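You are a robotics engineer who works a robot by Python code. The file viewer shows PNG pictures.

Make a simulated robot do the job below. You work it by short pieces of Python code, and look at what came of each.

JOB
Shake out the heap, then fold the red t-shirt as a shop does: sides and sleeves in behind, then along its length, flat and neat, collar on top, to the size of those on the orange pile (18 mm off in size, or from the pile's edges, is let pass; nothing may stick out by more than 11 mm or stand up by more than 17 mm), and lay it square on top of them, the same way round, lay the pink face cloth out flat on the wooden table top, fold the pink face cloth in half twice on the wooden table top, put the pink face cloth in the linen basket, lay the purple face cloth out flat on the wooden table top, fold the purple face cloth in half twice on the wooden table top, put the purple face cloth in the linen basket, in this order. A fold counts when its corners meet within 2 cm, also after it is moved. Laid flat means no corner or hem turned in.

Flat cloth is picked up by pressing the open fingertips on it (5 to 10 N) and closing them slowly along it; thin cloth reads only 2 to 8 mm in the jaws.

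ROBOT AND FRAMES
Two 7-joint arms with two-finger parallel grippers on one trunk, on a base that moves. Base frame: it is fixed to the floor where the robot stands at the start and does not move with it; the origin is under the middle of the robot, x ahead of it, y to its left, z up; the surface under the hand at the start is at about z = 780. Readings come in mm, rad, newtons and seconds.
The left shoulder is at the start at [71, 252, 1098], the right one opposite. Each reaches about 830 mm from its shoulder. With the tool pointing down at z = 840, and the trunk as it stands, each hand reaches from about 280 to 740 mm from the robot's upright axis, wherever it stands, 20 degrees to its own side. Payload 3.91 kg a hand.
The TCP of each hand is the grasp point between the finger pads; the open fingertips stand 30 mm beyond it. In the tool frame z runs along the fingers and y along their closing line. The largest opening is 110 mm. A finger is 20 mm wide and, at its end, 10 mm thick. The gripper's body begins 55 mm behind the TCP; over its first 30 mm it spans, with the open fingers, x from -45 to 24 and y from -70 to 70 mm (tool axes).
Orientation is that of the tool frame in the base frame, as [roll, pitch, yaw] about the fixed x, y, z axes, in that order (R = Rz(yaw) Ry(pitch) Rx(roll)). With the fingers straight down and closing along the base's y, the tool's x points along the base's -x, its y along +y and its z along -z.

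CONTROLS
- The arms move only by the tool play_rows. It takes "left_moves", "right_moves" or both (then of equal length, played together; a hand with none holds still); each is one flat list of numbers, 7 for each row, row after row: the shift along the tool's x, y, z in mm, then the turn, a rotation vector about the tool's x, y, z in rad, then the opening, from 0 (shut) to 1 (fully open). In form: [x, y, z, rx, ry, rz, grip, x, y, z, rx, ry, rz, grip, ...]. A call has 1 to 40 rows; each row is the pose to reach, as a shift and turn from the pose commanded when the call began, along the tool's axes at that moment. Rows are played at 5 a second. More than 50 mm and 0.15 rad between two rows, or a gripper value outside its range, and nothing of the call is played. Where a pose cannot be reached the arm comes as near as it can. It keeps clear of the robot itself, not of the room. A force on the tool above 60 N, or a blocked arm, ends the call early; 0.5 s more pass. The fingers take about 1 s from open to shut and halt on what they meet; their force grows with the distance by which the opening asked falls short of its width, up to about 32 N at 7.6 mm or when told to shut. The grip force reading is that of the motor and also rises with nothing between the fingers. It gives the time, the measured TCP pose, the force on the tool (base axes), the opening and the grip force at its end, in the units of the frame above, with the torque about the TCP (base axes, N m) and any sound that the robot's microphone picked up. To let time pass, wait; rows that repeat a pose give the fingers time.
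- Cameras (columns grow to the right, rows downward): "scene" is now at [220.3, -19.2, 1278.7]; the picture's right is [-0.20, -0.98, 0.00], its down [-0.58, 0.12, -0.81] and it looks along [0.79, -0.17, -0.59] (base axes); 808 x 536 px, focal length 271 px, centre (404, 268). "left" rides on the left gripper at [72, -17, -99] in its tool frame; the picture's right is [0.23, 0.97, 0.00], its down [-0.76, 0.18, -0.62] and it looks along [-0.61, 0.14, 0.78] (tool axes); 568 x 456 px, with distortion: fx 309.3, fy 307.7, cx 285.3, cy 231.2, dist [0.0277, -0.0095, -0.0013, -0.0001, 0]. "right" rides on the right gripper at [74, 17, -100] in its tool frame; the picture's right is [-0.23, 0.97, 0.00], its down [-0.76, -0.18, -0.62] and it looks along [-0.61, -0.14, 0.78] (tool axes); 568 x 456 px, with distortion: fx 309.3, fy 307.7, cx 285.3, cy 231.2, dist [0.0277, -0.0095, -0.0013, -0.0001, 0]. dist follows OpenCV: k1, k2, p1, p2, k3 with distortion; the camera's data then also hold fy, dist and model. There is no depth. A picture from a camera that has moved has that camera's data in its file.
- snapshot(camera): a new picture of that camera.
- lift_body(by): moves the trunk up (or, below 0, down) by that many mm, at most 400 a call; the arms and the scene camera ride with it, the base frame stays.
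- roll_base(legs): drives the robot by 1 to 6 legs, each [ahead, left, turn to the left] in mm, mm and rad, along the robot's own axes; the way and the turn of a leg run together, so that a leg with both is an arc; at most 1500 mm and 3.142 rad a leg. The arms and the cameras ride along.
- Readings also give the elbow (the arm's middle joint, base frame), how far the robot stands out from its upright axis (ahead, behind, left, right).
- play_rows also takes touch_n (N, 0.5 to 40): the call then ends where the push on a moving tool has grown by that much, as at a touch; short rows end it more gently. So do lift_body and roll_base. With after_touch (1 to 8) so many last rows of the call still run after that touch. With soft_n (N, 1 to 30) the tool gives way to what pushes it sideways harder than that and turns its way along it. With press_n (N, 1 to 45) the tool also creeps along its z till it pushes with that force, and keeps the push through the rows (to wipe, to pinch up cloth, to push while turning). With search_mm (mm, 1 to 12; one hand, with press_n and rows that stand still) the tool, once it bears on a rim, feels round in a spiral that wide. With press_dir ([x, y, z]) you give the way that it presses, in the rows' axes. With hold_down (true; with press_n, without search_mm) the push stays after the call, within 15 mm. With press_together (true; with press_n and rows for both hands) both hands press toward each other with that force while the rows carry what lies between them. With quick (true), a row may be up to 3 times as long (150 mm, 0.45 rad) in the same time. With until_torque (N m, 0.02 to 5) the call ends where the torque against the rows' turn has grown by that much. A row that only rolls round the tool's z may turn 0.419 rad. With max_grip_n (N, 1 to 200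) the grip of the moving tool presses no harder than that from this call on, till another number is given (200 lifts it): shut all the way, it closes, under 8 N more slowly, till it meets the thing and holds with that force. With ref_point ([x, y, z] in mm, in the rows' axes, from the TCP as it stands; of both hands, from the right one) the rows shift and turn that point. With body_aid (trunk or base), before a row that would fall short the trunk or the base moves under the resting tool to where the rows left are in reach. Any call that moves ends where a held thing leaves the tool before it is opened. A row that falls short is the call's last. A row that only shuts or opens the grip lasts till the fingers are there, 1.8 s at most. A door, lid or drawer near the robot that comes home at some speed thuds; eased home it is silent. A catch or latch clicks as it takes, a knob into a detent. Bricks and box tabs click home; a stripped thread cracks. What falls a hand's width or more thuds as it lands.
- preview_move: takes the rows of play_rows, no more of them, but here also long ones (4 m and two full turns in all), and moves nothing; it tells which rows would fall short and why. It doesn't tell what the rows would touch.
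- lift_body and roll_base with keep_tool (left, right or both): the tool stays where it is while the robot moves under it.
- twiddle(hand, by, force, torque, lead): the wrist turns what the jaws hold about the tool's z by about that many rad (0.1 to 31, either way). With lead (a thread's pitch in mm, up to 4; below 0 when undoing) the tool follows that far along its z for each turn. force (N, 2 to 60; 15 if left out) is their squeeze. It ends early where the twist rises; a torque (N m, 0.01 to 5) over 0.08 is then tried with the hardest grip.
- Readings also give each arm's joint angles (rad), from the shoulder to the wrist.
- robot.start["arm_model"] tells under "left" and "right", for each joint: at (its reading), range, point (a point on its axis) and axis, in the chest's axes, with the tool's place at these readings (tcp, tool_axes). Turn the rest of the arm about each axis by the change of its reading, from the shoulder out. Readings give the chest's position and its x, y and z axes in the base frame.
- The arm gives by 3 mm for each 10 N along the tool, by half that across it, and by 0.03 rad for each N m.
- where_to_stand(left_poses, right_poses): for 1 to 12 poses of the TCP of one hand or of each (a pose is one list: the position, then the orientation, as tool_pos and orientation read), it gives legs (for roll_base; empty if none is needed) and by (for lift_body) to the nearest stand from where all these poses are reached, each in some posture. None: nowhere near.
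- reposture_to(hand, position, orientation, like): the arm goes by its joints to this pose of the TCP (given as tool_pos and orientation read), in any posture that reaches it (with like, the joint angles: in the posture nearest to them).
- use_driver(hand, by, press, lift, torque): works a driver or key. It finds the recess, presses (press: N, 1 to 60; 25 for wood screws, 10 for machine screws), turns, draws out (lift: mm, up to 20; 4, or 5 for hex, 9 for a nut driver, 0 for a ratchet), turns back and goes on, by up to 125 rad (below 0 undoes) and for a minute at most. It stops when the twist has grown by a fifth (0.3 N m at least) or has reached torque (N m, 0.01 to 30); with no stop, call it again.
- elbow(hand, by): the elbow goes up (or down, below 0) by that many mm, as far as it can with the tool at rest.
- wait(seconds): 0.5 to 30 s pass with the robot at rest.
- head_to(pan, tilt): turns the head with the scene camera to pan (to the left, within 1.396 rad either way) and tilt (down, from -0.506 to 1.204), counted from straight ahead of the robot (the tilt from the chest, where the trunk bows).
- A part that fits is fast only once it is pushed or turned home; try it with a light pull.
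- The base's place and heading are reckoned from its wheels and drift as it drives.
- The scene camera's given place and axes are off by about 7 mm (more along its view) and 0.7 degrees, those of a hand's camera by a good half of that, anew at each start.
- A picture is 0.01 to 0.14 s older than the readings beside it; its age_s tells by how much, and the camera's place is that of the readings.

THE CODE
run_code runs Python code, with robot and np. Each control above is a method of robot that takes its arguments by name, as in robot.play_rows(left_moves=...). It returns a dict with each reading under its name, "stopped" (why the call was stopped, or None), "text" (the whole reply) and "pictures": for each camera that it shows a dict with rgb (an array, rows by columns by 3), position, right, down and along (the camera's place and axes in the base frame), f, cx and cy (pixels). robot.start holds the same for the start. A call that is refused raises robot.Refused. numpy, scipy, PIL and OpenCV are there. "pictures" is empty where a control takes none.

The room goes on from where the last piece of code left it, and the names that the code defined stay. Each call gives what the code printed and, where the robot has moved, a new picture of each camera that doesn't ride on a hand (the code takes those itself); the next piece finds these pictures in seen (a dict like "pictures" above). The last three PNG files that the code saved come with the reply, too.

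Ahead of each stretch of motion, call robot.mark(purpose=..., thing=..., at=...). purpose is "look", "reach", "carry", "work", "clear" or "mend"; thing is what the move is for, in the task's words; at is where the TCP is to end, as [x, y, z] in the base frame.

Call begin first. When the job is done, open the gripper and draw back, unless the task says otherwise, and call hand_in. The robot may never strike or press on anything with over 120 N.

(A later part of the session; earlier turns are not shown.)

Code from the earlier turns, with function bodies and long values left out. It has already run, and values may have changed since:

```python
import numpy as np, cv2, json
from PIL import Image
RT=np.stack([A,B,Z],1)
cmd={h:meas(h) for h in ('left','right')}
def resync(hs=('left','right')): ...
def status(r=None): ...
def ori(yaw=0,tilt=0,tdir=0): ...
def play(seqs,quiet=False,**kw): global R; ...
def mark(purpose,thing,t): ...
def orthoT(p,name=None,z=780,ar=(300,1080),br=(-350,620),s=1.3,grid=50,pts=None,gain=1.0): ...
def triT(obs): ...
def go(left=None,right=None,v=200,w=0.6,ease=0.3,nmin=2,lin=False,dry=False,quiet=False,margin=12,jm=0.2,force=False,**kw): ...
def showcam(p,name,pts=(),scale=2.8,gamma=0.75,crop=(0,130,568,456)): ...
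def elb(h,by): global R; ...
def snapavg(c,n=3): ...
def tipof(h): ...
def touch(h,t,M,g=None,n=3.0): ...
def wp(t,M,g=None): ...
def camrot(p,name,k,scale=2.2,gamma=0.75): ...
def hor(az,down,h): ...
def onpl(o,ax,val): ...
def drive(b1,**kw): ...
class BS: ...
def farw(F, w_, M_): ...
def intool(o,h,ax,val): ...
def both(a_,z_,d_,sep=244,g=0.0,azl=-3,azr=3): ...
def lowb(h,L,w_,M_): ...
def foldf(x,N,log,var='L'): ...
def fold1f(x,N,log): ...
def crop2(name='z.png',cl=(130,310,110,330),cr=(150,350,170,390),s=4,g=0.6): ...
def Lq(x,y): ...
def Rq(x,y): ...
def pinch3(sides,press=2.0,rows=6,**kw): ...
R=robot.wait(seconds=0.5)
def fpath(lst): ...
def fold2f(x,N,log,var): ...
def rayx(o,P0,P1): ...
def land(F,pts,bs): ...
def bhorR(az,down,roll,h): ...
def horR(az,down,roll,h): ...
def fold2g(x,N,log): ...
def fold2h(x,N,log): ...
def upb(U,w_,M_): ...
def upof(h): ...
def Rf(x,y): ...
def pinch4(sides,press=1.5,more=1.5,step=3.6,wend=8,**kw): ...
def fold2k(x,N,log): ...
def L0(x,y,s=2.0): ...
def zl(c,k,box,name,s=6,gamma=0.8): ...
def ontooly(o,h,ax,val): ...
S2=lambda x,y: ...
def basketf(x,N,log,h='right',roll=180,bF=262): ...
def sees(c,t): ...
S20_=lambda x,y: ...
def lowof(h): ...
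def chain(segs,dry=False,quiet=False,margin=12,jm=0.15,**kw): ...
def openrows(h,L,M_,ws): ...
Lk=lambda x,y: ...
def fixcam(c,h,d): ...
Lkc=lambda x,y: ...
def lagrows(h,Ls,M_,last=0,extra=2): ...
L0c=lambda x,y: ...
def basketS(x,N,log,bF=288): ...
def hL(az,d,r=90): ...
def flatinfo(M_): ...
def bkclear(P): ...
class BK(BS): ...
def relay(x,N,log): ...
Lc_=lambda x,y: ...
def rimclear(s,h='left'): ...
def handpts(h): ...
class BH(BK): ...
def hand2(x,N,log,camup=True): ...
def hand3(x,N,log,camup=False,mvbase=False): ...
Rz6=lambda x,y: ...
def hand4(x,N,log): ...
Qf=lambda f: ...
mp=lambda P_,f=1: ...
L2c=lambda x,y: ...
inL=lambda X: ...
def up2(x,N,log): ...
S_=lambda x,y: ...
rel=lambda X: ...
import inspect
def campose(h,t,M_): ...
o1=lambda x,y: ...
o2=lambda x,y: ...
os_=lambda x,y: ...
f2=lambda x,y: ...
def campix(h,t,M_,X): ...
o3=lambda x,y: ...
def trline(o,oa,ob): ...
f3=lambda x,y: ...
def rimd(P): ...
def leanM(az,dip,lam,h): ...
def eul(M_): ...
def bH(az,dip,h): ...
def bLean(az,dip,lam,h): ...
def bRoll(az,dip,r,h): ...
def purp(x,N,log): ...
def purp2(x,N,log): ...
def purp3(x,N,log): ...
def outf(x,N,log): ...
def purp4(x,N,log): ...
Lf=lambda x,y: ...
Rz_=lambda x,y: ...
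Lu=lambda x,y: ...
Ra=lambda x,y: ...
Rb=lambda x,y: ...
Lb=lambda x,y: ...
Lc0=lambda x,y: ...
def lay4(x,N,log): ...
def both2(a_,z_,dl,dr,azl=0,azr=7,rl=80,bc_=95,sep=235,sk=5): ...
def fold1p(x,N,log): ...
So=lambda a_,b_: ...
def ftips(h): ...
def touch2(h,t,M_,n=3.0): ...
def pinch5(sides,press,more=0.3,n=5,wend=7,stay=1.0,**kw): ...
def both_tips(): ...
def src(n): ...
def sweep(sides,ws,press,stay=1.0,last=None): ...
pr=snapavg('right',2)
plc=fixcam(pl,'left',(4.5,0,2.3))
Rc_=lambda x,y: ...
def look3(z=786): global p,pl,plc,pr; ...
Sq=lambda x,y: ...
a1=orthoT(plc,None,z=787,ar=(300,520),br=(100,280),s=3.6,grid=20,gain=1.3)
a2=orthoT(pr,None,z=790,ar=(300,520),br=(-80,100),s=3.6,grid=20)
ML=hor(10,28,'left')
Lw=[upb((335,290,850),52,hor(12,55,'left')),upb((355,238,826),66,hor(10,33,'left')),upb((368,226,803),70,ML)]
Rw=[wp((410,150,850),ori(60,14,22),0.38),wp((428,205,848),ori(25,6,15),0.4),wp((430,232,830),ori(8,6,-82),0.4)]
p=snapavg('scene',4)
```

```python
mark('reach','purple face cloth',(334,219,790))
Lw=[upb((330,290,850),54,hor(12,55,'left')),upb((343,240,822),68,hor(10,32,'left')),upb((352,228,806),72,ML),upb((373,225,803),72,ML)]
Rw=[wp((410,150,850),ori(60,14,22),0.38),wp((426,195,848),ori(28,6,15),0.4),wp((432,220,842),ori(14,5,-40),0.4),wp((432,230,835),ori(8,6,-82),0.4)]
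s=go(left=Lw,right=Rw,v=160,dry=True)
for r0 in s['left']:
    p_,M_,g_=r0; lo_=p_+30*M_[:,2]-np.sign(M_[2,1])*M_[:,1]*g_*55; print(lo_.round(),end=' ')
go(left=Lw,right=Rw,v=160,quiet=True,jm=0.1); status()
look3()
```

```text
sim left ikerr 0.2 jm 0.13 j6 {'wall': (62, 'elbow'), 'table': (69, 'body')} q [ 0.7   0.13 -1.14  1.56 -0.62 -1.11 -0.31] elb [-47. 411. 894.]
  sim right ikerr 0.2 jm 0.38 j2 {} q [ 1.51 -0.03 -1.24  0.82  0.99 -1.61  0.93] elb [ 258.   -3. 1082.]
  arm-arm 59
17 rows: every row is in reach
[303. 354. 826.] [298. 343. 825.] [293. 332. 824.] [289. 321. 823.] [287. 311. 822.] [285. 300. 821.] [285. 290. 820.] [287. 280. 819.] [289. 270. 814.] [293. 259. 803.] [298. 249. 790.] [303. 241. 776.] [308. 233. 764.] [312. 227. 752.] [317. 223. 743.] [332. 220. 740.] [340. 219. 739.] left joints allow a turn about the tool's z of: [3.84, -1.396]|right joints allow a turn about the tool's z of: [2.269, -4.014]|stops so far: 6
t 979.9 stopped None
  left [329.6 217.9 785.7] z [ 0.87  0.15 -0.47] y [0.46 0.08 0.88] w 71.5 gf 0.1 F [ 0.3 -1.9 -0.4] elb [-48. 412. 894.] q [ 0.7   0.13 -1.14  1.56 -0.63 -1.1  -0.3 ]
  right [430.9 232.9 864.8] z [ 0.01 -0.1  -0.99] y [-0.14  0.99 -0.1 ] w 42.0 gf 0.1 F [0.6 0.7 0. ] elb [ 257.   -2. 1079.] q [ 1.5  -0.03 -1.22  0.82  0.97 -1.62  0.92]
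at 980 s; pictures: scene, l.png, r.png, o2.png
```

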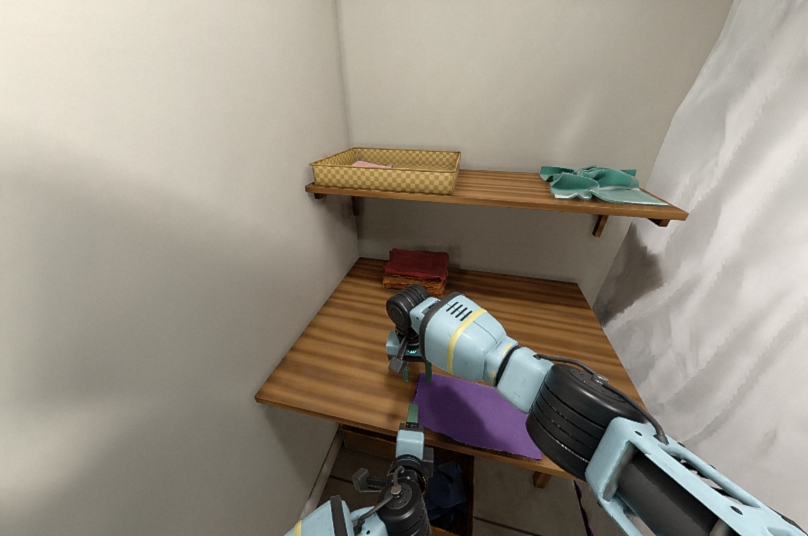

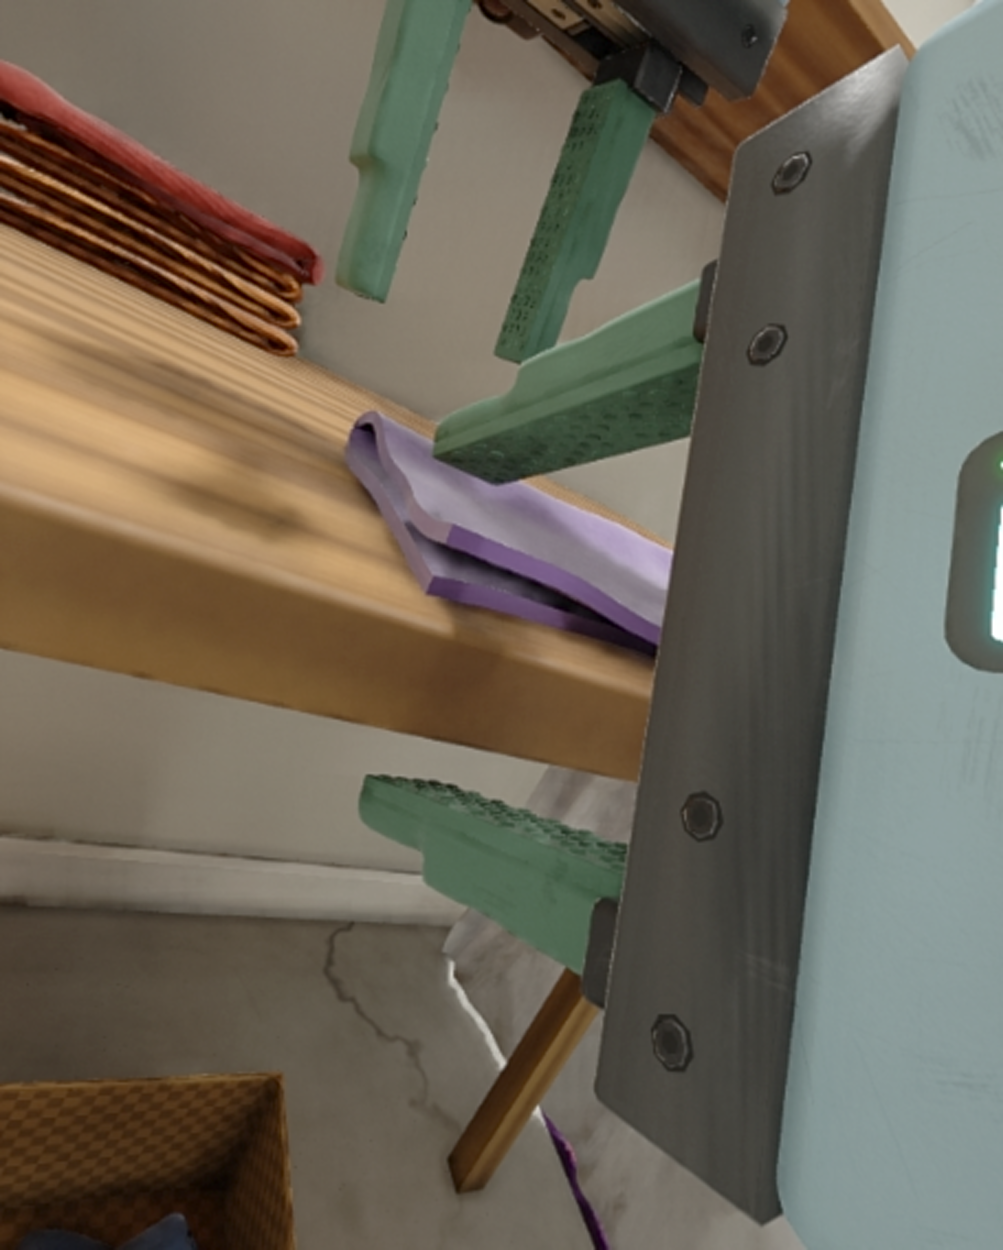

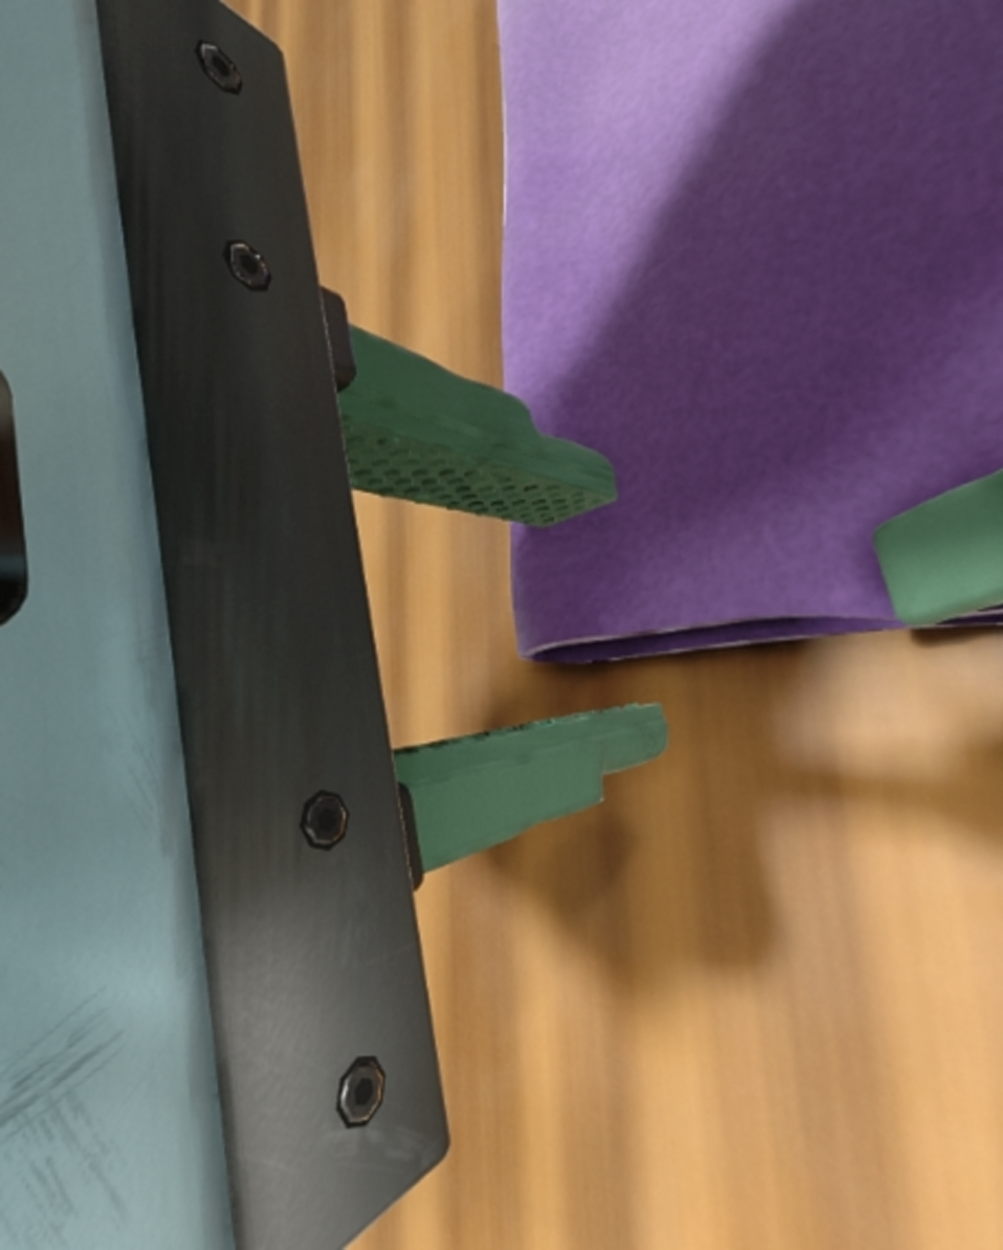

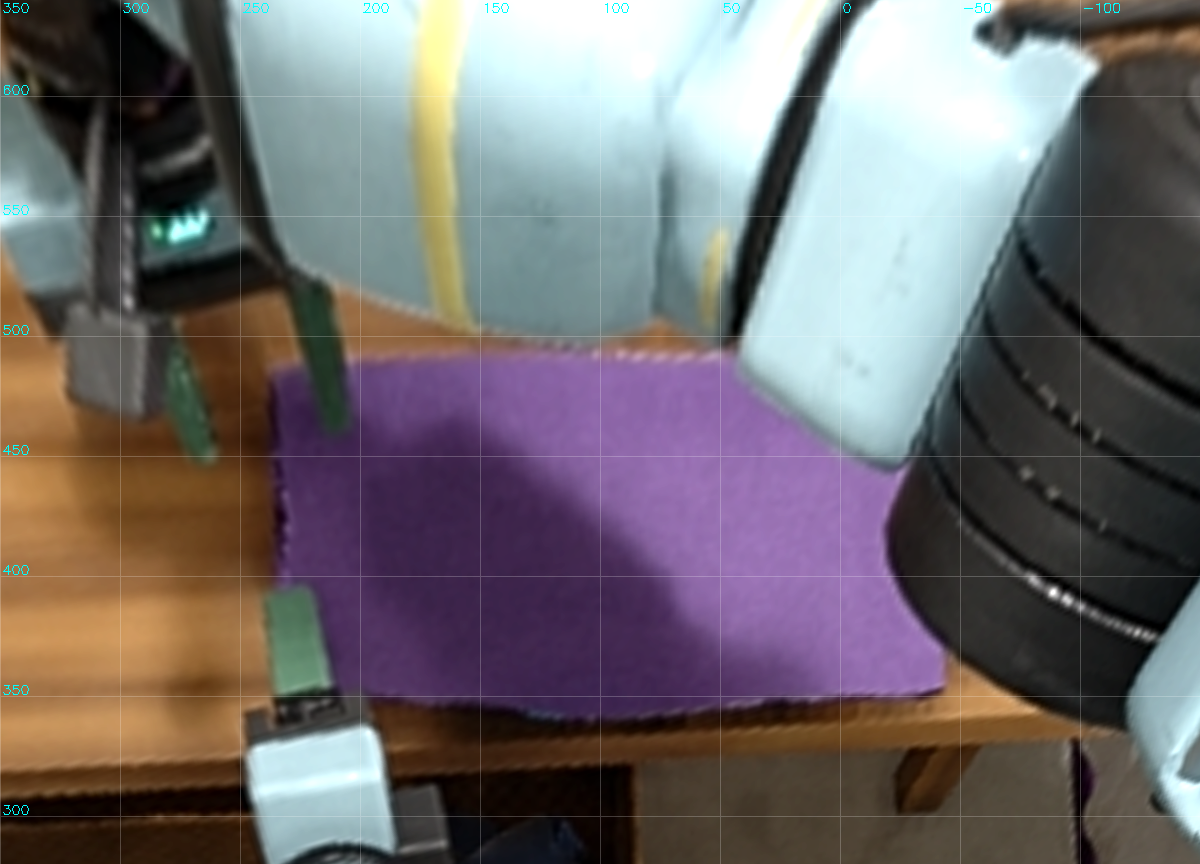

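```python
print('bottom corner base', onpl(Lc_(427,595),2,780), onpl(Lc_(427,595),1,237))
print('top corner', onpl(Lc_(450,526),1,234), onpl(Lc_(450,526),0,345))
print('table edge top', [onpl(Lc_(*q),2,780).round(1) for q in ((430,630),(600,672),(200,560))])
print('table edge under', [onpl(Lc_(*q),2,759).round(1) for q in ((430,738),(600,772))])
print('U',upof('left'))
print('right cam: crease corner',onpl(Rc_(520,655),2,790),'hem',onpl(Rc_(700,625),2,795),onpl(Rc_(700,648),2,782),onpl(Rc_(880,625),2,788))
```

```text
bottom corner base [340.5 234.  780. ] [332.7 237.  782.3]
top corner [345.6 234.  793.9] [345.  234.2 794. ]
table edge top [array([320.8, 238.3, 780. ]), array([330.4, 194.2, 780. ]), array([317.7, 276.4, 780. ])]
table edge under [array([321.9, 228. , 759. ]), array([326.2, 183.5, 759. ])]
U [372.16 225.48 803.33]
right cam: crease corner [484.3 231.4 790. ] hem [423.3 228.4 795. ] [428.9 232.7 782. ] [384.9 231.3 788. ]
at 980 s; pictures: none, as the robot has not moved
```

```python
mark('work','purple face cloth',(289,217,772))
go(left=[upb((375,224,780),72,ML)],v=25,ease=0.01,touch_n=3.0,quiet=True,margin=-40,jm=0.1)
U=upof('left'); print(U,RT.T@np.array(R['left_wrist_force']),R['stopped'])
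zc=U[2]-1.0
go(left=[upb((374,224,zc),72,ML),upb((332,224,zc),72,ML)],v=40,lin=True,quiet=True,margin=-40,jm=0.1); status()
look3()
```

```text
left joints allow a turn about the tool's z of: [3.84, -1.396]|stops so far: 6|stopped in row 5 (left hand): the force on the tool changed by as much as was asked; the commanded pose now lies on the row's line, as far along as the tool got
[373.86 224.37 788.31] [ 0.78 -2.27  1.9 ] stopped in row 5 (left hand): the force on the tool changed by as much as was asked; the commanded pose now lies on the row's line, as far along as the tool got
left joints allow a turn about the tool's z of: [3.84, -1.396]|stops so far: 6
t 983.2 stopped None
  left [289.7 216.6 770.2] z [ 0.87  0.15 -0.47] y [0.46 0.09 0.89] w 72.0 gf 2.2 F [ 1.8 -2.2  2.6] elb [-81. 417. 884.] q [ 0.61  0.17 -1.16  1.63 -0.71 -1.12 -0.26]
  right [430.8 232.9 864.8] z [ 0.01 -0.1  -0.99] y [-0.14  0.98 -0.1 ] w 42.0 gf 0.1 F [ 0.5  0.7 -0.3] elb [ 257.   -3. 1079.] q [ 1.5  -0.03 -1.22  0.82  0.97 -1.62  0.92]
at 983 s; pictures: scene, l.png, r.png, o2.png
```

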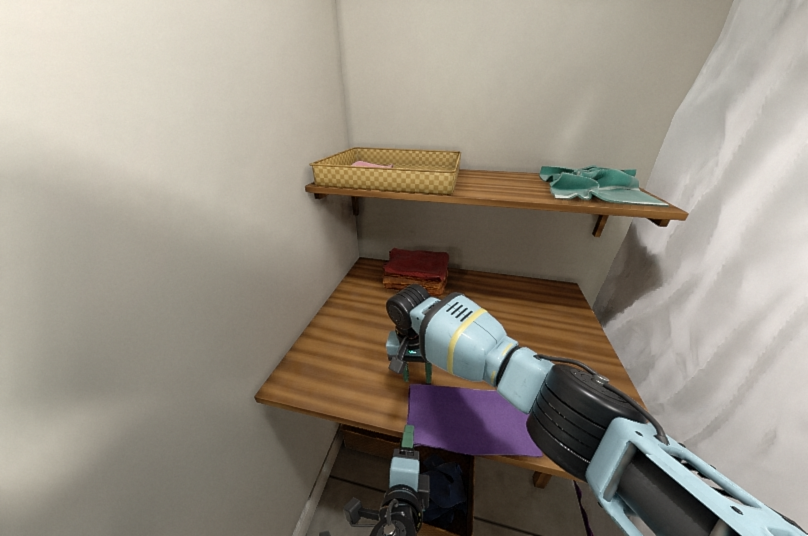

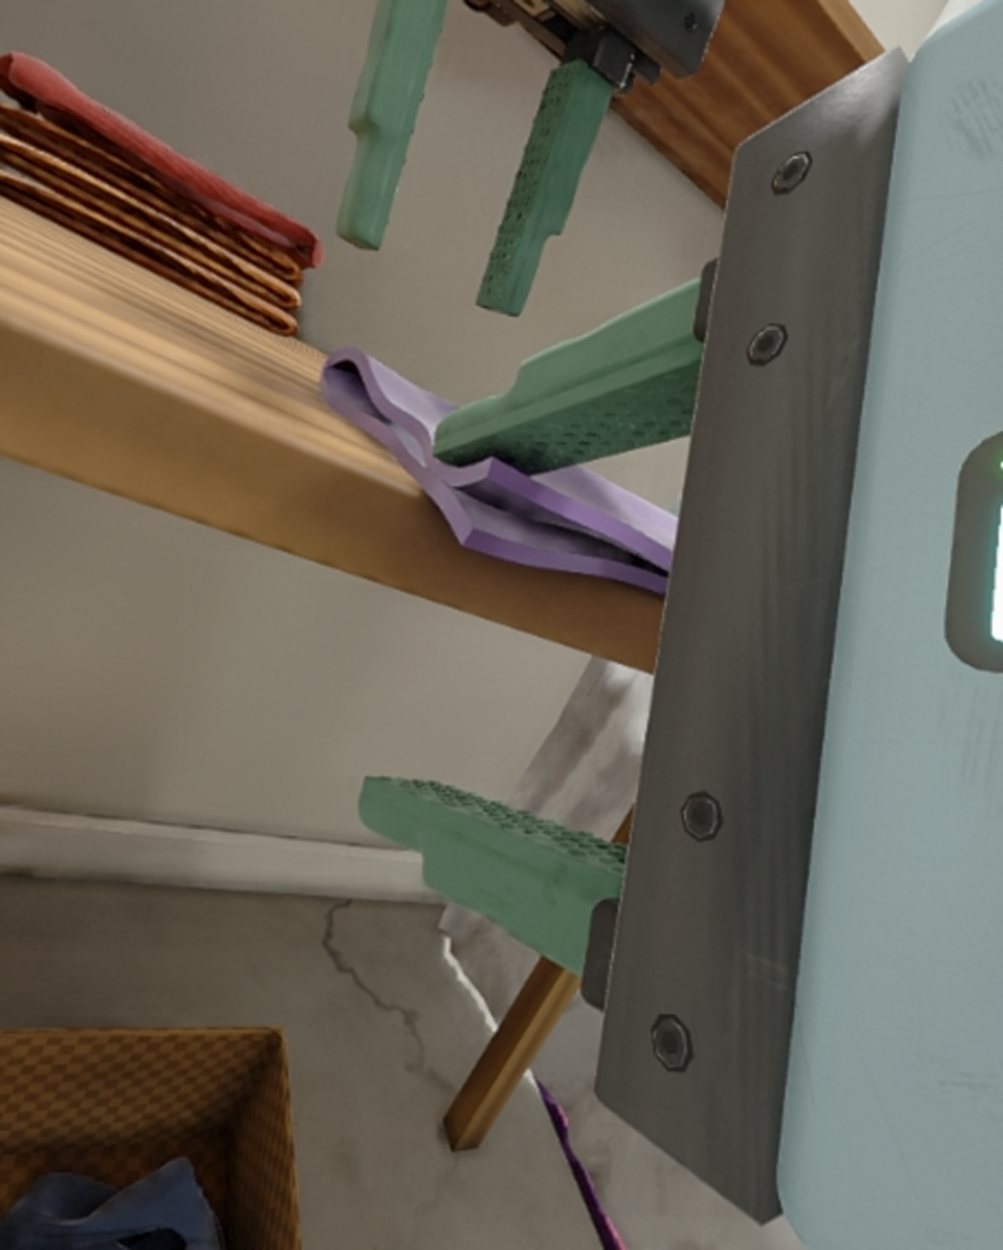

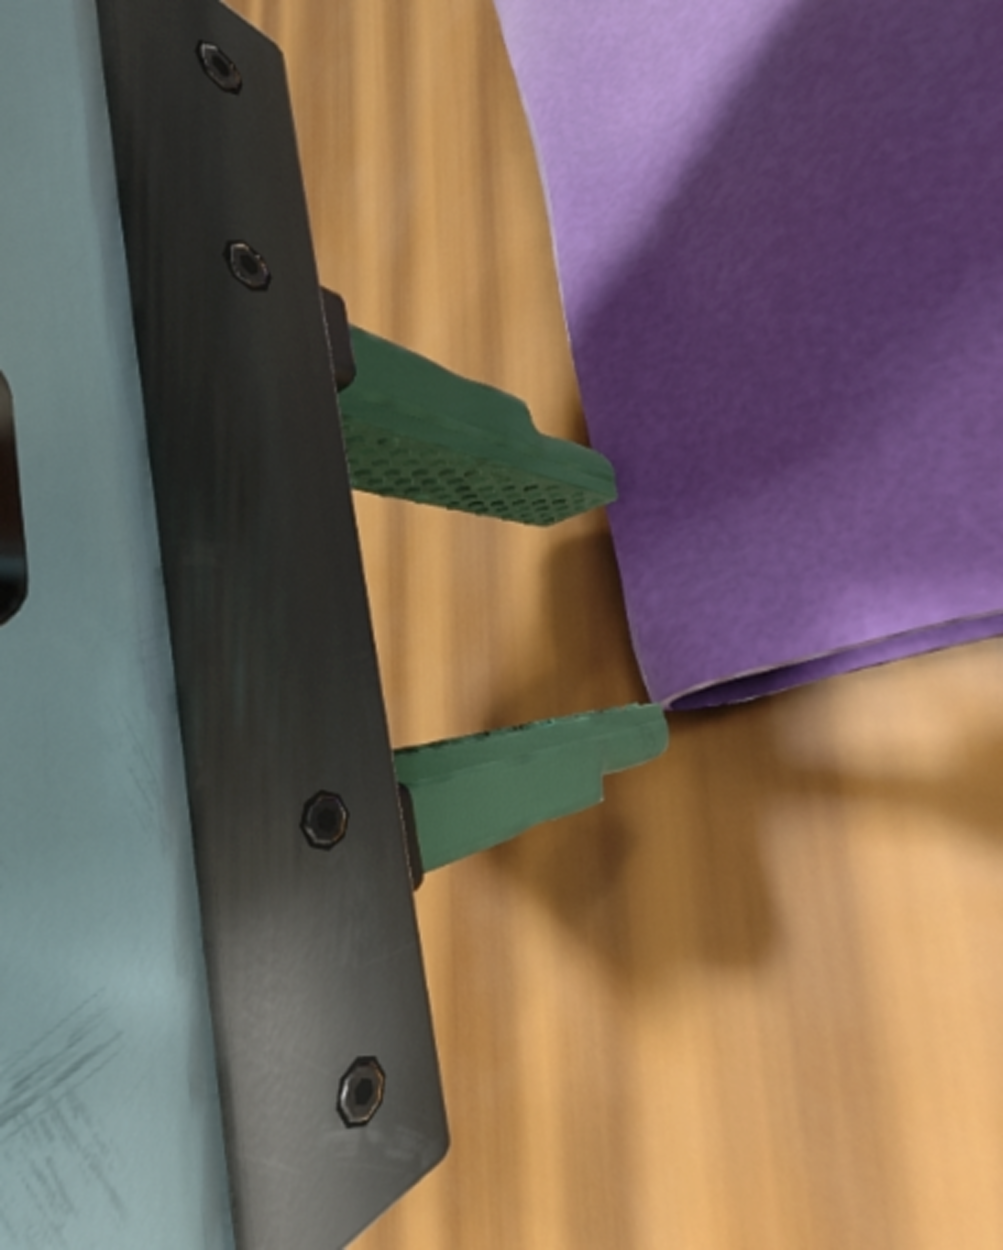

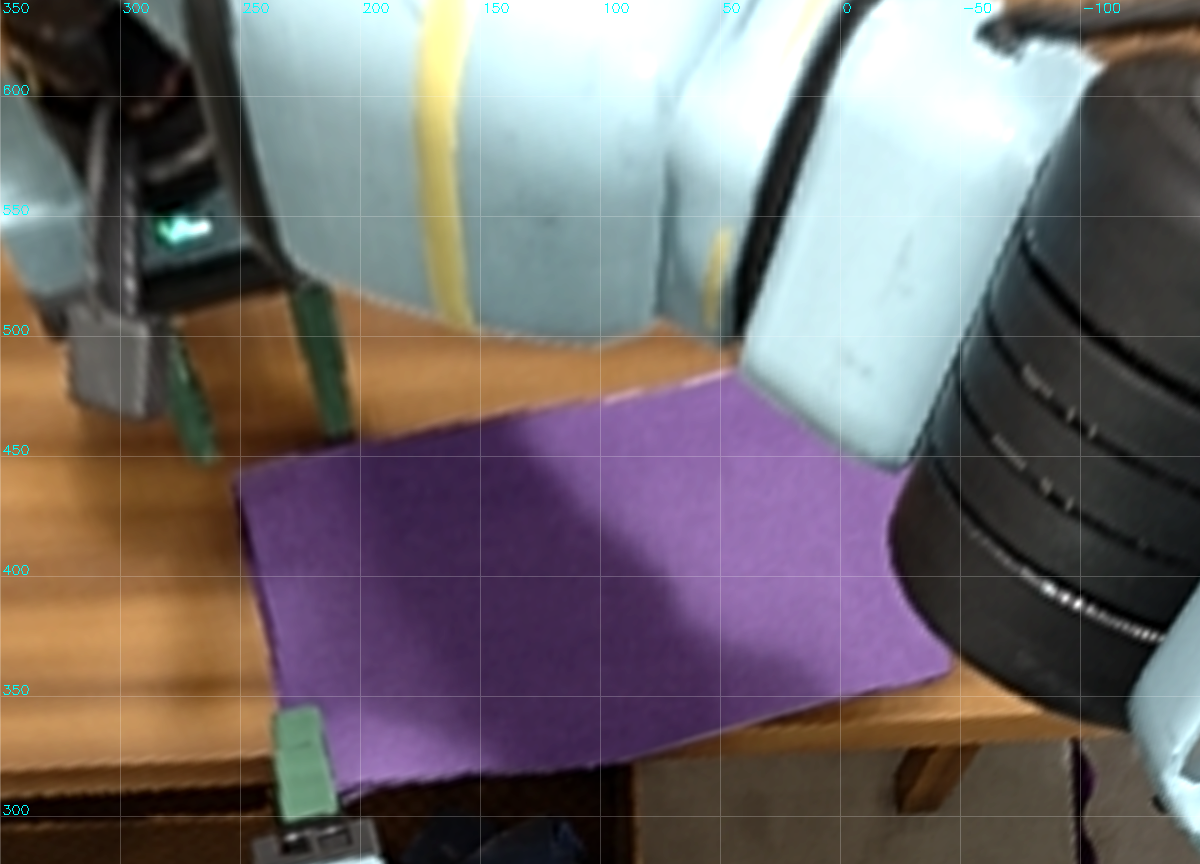

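```python
print('table edge under', [onpl(Lc_(*q),2,759).round(1) for q in ((250,545),(430,608),(600,658))])
print('bottom corner', onpl(Lc_(463,545),1,231), 'top', onpl(Lc_(492,458),1,229))
mark('reach','purple face cloth',(298,218,803))
aL=321.5; bL=221.5
go(left=[upb((331,224,797),72,ML),lowb('left',(aL-5.5,bL-1,755),52,ML),lowb('left',(aL-0.5,bL,770),38,ML),lowb('left',(aL,bL,782),24,ML),lowb('left',(aL,bL,785),16,ML)],v=45,quiet=True,margin=-40,jm=0.1)
print((RT.T@np.array(R['left_wrist_force'])).round(1))
play({'left':[lowb('left',(aL,bL,786),w_,ML)[:2]+(0.0,) for w_ in (8,7,7)]})
status()
look3()
```

```text
table edge under [array([310.3, 266.2, 759. ]), array([310.9, 226.9, 759. ]), array([319.9, 172.7, 759. ])]
bottom corner [299.3 231.  777.1] top [310.8 229.  794.1]
left joints allow a turn about the tool's z of: [4.014, -1.396]|stops so far: 6
[ 0.6 -1.9 -0.2]
left joints allow a turn about the tool's z of: [4.014, -1.396]|stops so far: 6
t 985.6 stopped None
  left [297.6 217.7 803.5] z [ 0.87  0.15 -0.46] y [0.46 0.08 0.89] w 5.0 gf 31.3 F [ 0.8 -1.8  2.3] elb [-73. 420. 887.] q [ 0.63  0.17 -1.14  1.71 -0.65 -1.17 -0.35]
  right [430.9 232.9 864.9] z [ 0.01 -0.1  -0.99] y [-0.14  0.98 -0.1 ] w 42.0 gf 0.0 F [ 0.6  0.8 -0.1] elb [ 257.   -2. 1079.] q [ 1.5  -0.03 -1.22  0.82  0.97 -1.62  0.92]
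t 985.6 stopped None
  left [297.6 217.7 803.5] z [ 0.87  0.15 -0.46] y [0.46 0.08 0.89] w 5.0 gf 31.3 F [ 0.8 -1.8  2.3] elb [-73. 420. 887.] q [ 0.63  0.17 -1.14  1.71 -0.65 -1.17 -0.35]
  right [430.9 232.9 864.9] z [ 0.01 -0.1  -0.99] y [-0.14  0.98 -0.1 ] w 42.0 gf 0.0 F [ 0.6  0.8 -0.1] elb [ 257.   -2. 1079.] q [ 1.5  -0.03 -1.22  0.82  0.97 -1.62  0.92]
at 986 s; pictures: scene, l.png, r.png, o2.png
```

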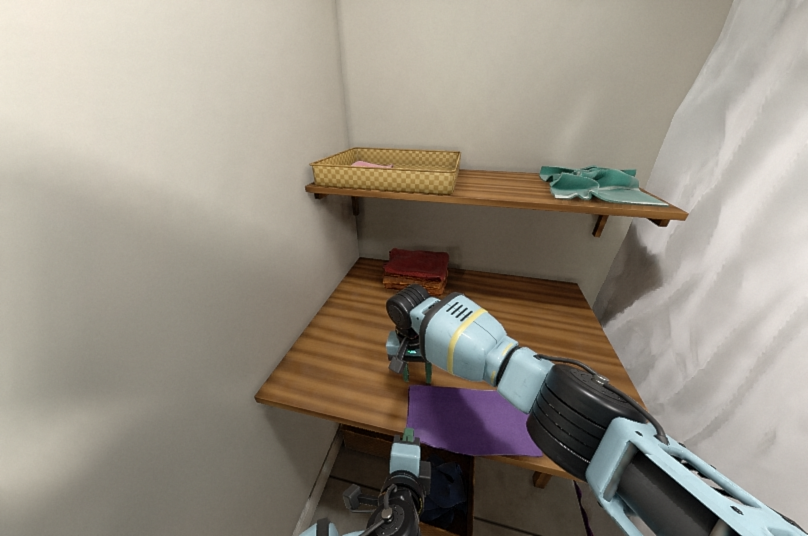

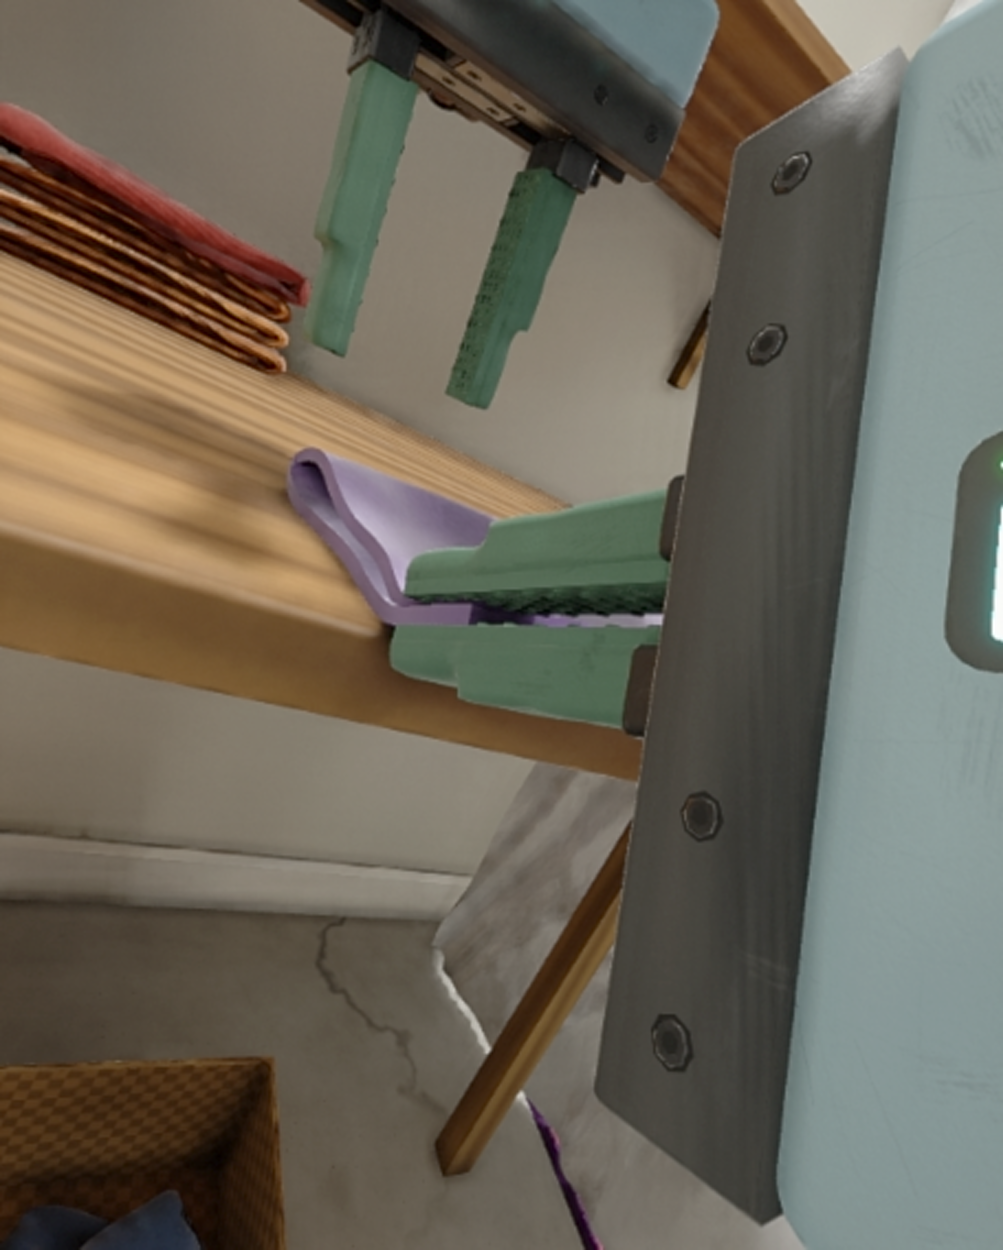

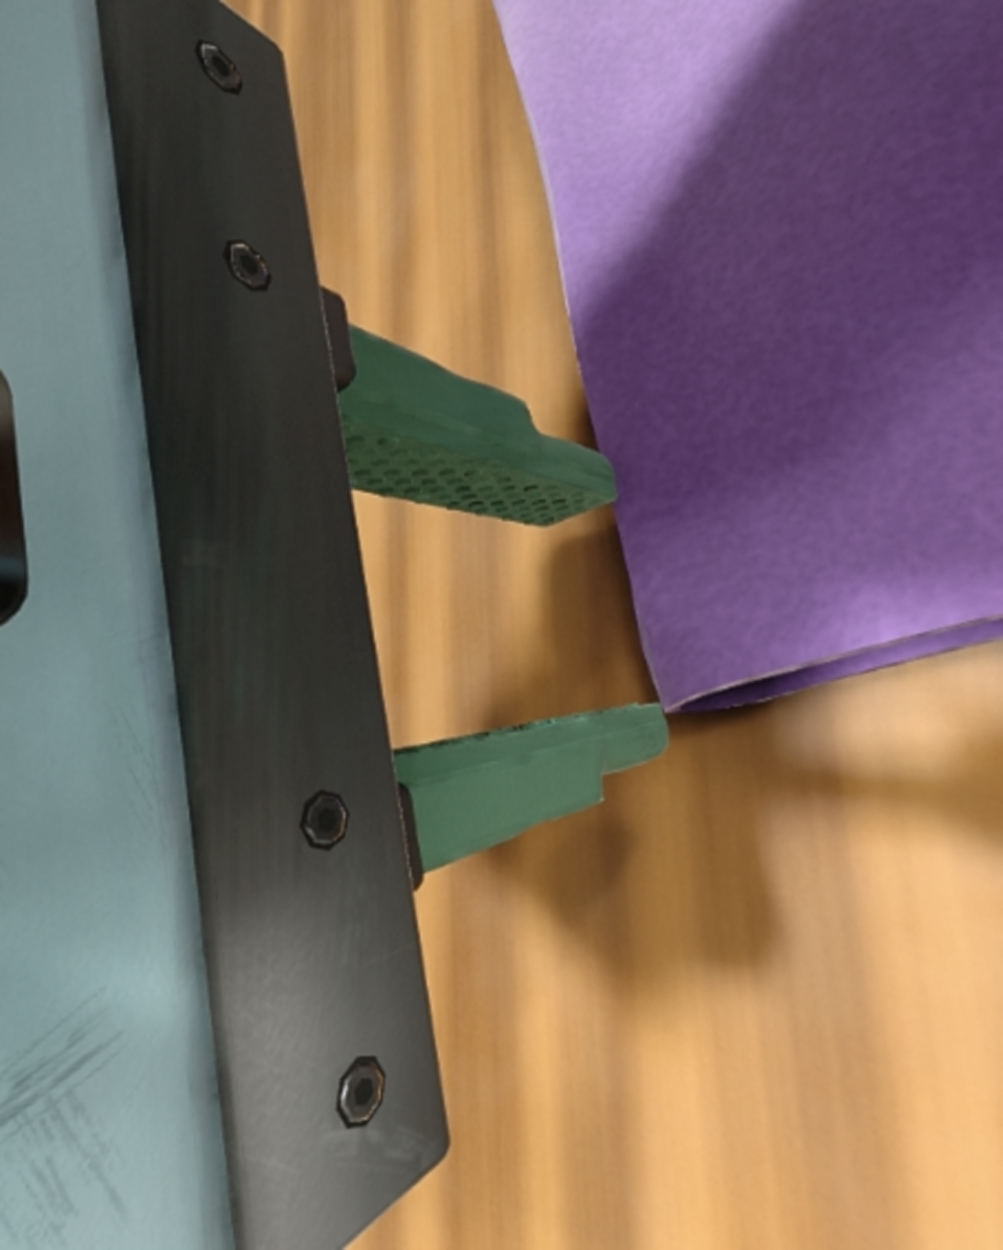

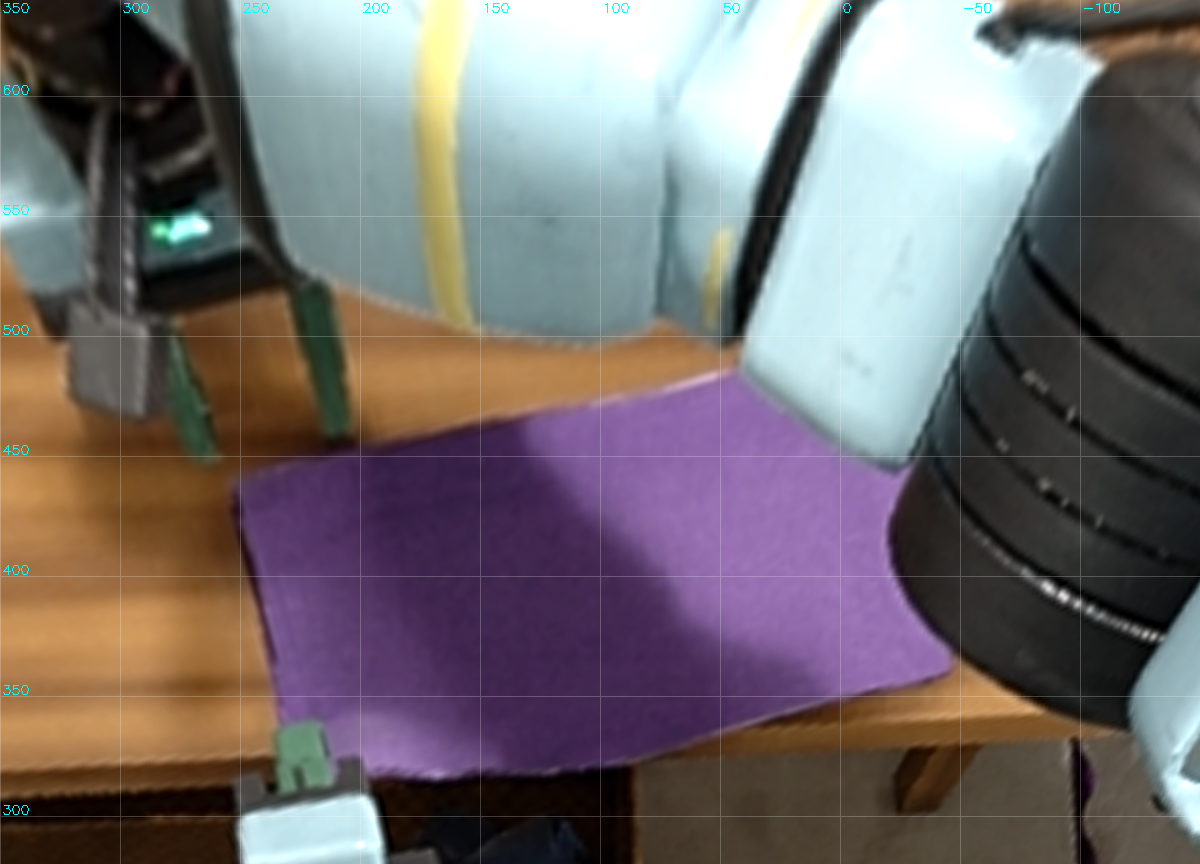

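```python
print('crease corner',onpl(Rc_(668,712),2,790))
print('top hem',[onpl(Rc_(*q),2,z_) for q,z_ in (((720,688),798),((800,668),795),((900,643),791),((1000,617),789))])
print('bottom hem',[onpl(Rc_(*q),2,782) for q in ((720,712),(800,697),(900,667),(1000,640))])
print('crease',[onpl(Rc_(*q),2,791) for q in ((640,620),(590,400),(550,190),(497,5))])
for nm,qr,ql in (('loop top',(690,697),(310,452)),):
    print(nm,triT([Rc_(*qr),Lc_(*ql)]))
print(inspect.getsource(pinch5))
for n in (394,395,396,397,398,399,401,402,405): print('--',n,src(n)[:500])
```

```text
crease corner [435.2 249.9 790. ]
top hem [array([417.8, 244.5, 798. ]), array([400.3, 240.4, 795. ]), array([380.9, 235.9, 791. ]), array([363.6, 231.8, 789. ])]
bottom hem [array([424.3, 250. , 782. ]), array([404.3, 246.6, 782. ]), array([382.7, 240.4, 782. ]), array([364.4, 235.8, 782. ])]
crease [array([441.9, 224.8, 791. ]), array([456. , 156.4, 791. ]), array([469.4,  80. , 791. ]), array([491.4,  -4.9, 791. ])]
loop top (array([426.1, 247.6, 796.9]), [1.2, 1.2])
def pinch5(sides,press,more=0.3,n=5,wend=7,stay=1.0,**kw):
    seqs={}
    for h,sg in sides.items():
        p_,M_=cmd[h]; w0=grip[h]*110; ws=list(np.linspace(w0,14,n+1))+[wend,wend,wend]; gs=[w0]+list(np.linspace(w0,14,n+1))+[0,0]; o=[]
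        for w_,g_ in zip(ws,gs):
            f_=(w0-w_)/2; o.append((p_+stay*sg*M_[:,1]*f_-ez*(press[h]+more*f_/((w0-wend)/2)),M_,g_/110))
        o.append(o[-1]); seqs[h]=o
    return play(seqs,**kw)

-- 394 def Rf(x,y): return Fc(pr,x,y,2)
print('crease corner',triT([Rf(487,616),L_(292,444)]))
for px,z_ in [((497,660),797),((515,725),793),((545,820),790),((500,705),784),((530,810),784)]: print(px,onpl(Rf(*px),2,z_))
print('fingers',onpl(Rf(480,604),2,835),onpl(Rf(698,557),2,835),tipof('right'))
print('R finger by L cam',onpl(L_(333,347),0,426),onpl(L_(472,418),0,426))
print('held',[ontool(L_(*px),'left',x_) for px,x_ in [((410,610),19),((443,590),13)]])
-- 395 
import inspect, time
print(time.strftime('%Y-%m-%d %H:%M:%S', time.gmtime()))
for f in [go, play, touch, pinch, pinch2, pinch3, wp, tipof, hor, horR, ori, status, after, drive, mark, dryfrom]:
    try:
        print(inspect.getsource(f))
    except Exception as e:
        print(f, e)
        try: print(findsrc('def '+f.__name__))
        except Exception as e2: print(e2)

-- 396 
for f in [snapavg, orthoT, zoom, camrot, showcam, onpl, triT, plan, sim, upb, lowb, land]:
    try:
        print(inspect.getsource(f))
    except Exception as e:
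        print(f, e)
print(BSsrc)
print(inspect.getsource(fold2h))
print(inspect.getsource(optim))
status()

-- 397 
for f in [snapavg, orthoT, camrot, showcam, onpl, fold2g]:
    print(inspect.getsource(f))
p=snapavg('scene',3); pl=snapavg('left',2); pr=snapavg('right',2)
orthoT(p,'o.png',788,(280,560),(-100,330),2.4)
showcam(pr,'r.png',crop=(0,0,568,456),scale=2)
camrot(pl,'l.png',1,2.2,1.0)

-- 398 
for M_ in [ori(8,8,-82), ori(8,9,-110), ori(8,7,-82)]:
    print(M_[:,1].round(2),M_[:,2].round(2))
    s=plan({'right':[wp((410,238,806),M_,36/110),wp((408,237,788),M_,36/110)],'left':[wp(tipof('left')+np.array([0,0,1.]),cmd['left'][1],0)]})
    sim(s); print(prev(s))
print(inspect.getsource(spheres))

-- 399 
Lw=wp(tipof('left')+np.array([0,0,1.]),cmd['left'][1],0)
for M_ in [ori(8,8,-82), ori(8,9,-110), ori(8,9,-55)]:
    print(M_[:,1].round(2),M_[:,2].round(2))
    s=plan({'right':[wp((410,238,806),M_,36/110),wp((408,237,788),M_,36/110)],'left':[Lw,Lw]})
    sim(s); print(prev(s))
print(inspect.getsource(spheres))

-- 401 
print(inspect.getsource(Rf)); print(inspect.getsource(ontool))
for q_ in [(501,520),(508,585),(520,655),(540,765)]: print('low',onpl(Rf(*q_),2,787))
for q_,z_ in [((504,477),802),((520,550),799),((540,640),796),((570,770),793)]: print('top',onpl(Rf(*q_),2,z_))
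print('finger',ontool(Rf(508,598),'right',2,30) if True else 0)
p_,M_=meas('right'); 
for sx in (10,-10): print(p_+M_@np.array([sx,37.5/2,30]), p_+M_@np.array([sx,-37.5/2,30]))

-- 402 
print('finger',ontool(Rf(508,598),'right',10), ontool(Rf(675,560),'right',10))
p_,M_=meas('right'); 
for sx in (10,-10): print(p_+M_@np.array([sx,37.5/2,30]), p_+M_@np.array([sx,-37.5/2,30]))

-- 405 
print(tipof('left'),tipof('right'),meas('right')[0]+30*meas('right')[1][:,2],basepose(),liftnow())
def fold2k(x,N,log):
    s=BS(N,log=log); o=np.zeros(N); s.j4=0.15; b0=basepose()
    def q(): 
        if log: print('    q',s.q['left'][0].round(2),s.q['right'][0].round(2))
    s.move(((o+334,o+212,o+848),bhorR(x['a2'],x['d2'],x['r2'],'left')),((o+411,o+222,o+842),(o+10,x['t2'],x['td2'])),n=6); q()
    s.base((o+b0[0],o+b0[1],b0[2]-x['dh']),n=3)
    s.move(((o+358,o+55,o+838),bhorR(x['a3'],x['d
at 986 s; pictures: none, as the robot has not moved
```

```python
MRp=ori(12,7.5,-78)
mark('reach','purple face cloth',(410,236,816))
w0=40
# outer finger's inner face 3 mm outside the bottom hem at (408,247.5)
c_=np.array([408,247.5])+MRp[:2,1]*(3-w0/2); print(c_)
go(right=[wp((c_[0],c_[1],808),MRp,w0/110)],left=[wp(tipof('left')+np.array([0,0,2.]),cmd['left'][1],0)],v=90,w=0.5,jm=0.1,margin=-5)
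pr=snapavg('right',2); pl=snapavg('left',2)
showcam(pr,'r.png',crop=(0,0,568,456),scale=2)
camrot(pl,'l.png',1,2.2,0.9)
```

```text
[411.5  231.01]
  sim left ikerr 0.0 jm 0.57 j2 {} q [ 0.63  0.17 -1.14  1.72 -0.64 -1.18 -0.37] elb [-72. 419. 887.]
  sim right ikerr 0.2 jm 0.37 j2 {} q [ 1.45 -0.02 -1.26  0.87  0.94 -1.61  0.91] elb [ 250.   -5. 1063.]
  arm-arm 58
left joints allow a turn about the tool's z of: [4.014, -1.396]|right joints allow a turn about the tool's z of: [2.269, -4.014]|stops so far: 6
t 986.8 stopped None
  left [297.7 217.5 804.8] z [ 0.87  0.15 -0.47] y [0.46 0.09 0.88] w 5.0 gf 32.0 F [ 0.7 -2.3  0.4] elb [-72. 420. 887.] q [ 0.63  0.17 -1.14  1.72 -0.64 -1.18 -0.36]
  right [409.6 234.9 837.5] z [ 0.03 -0.13 -0.99] y [-0.21  0.97 -0.13] w 42.0 gf 0.0 F [ 0.4  0.6 -0.4] elb [ 249.   -5. 1061.] q [ 1.44 -0.02 -1.26  0.88  0.94 -1.61  0.92]
at 987 s; pictures: scene, r.png, l.png
```

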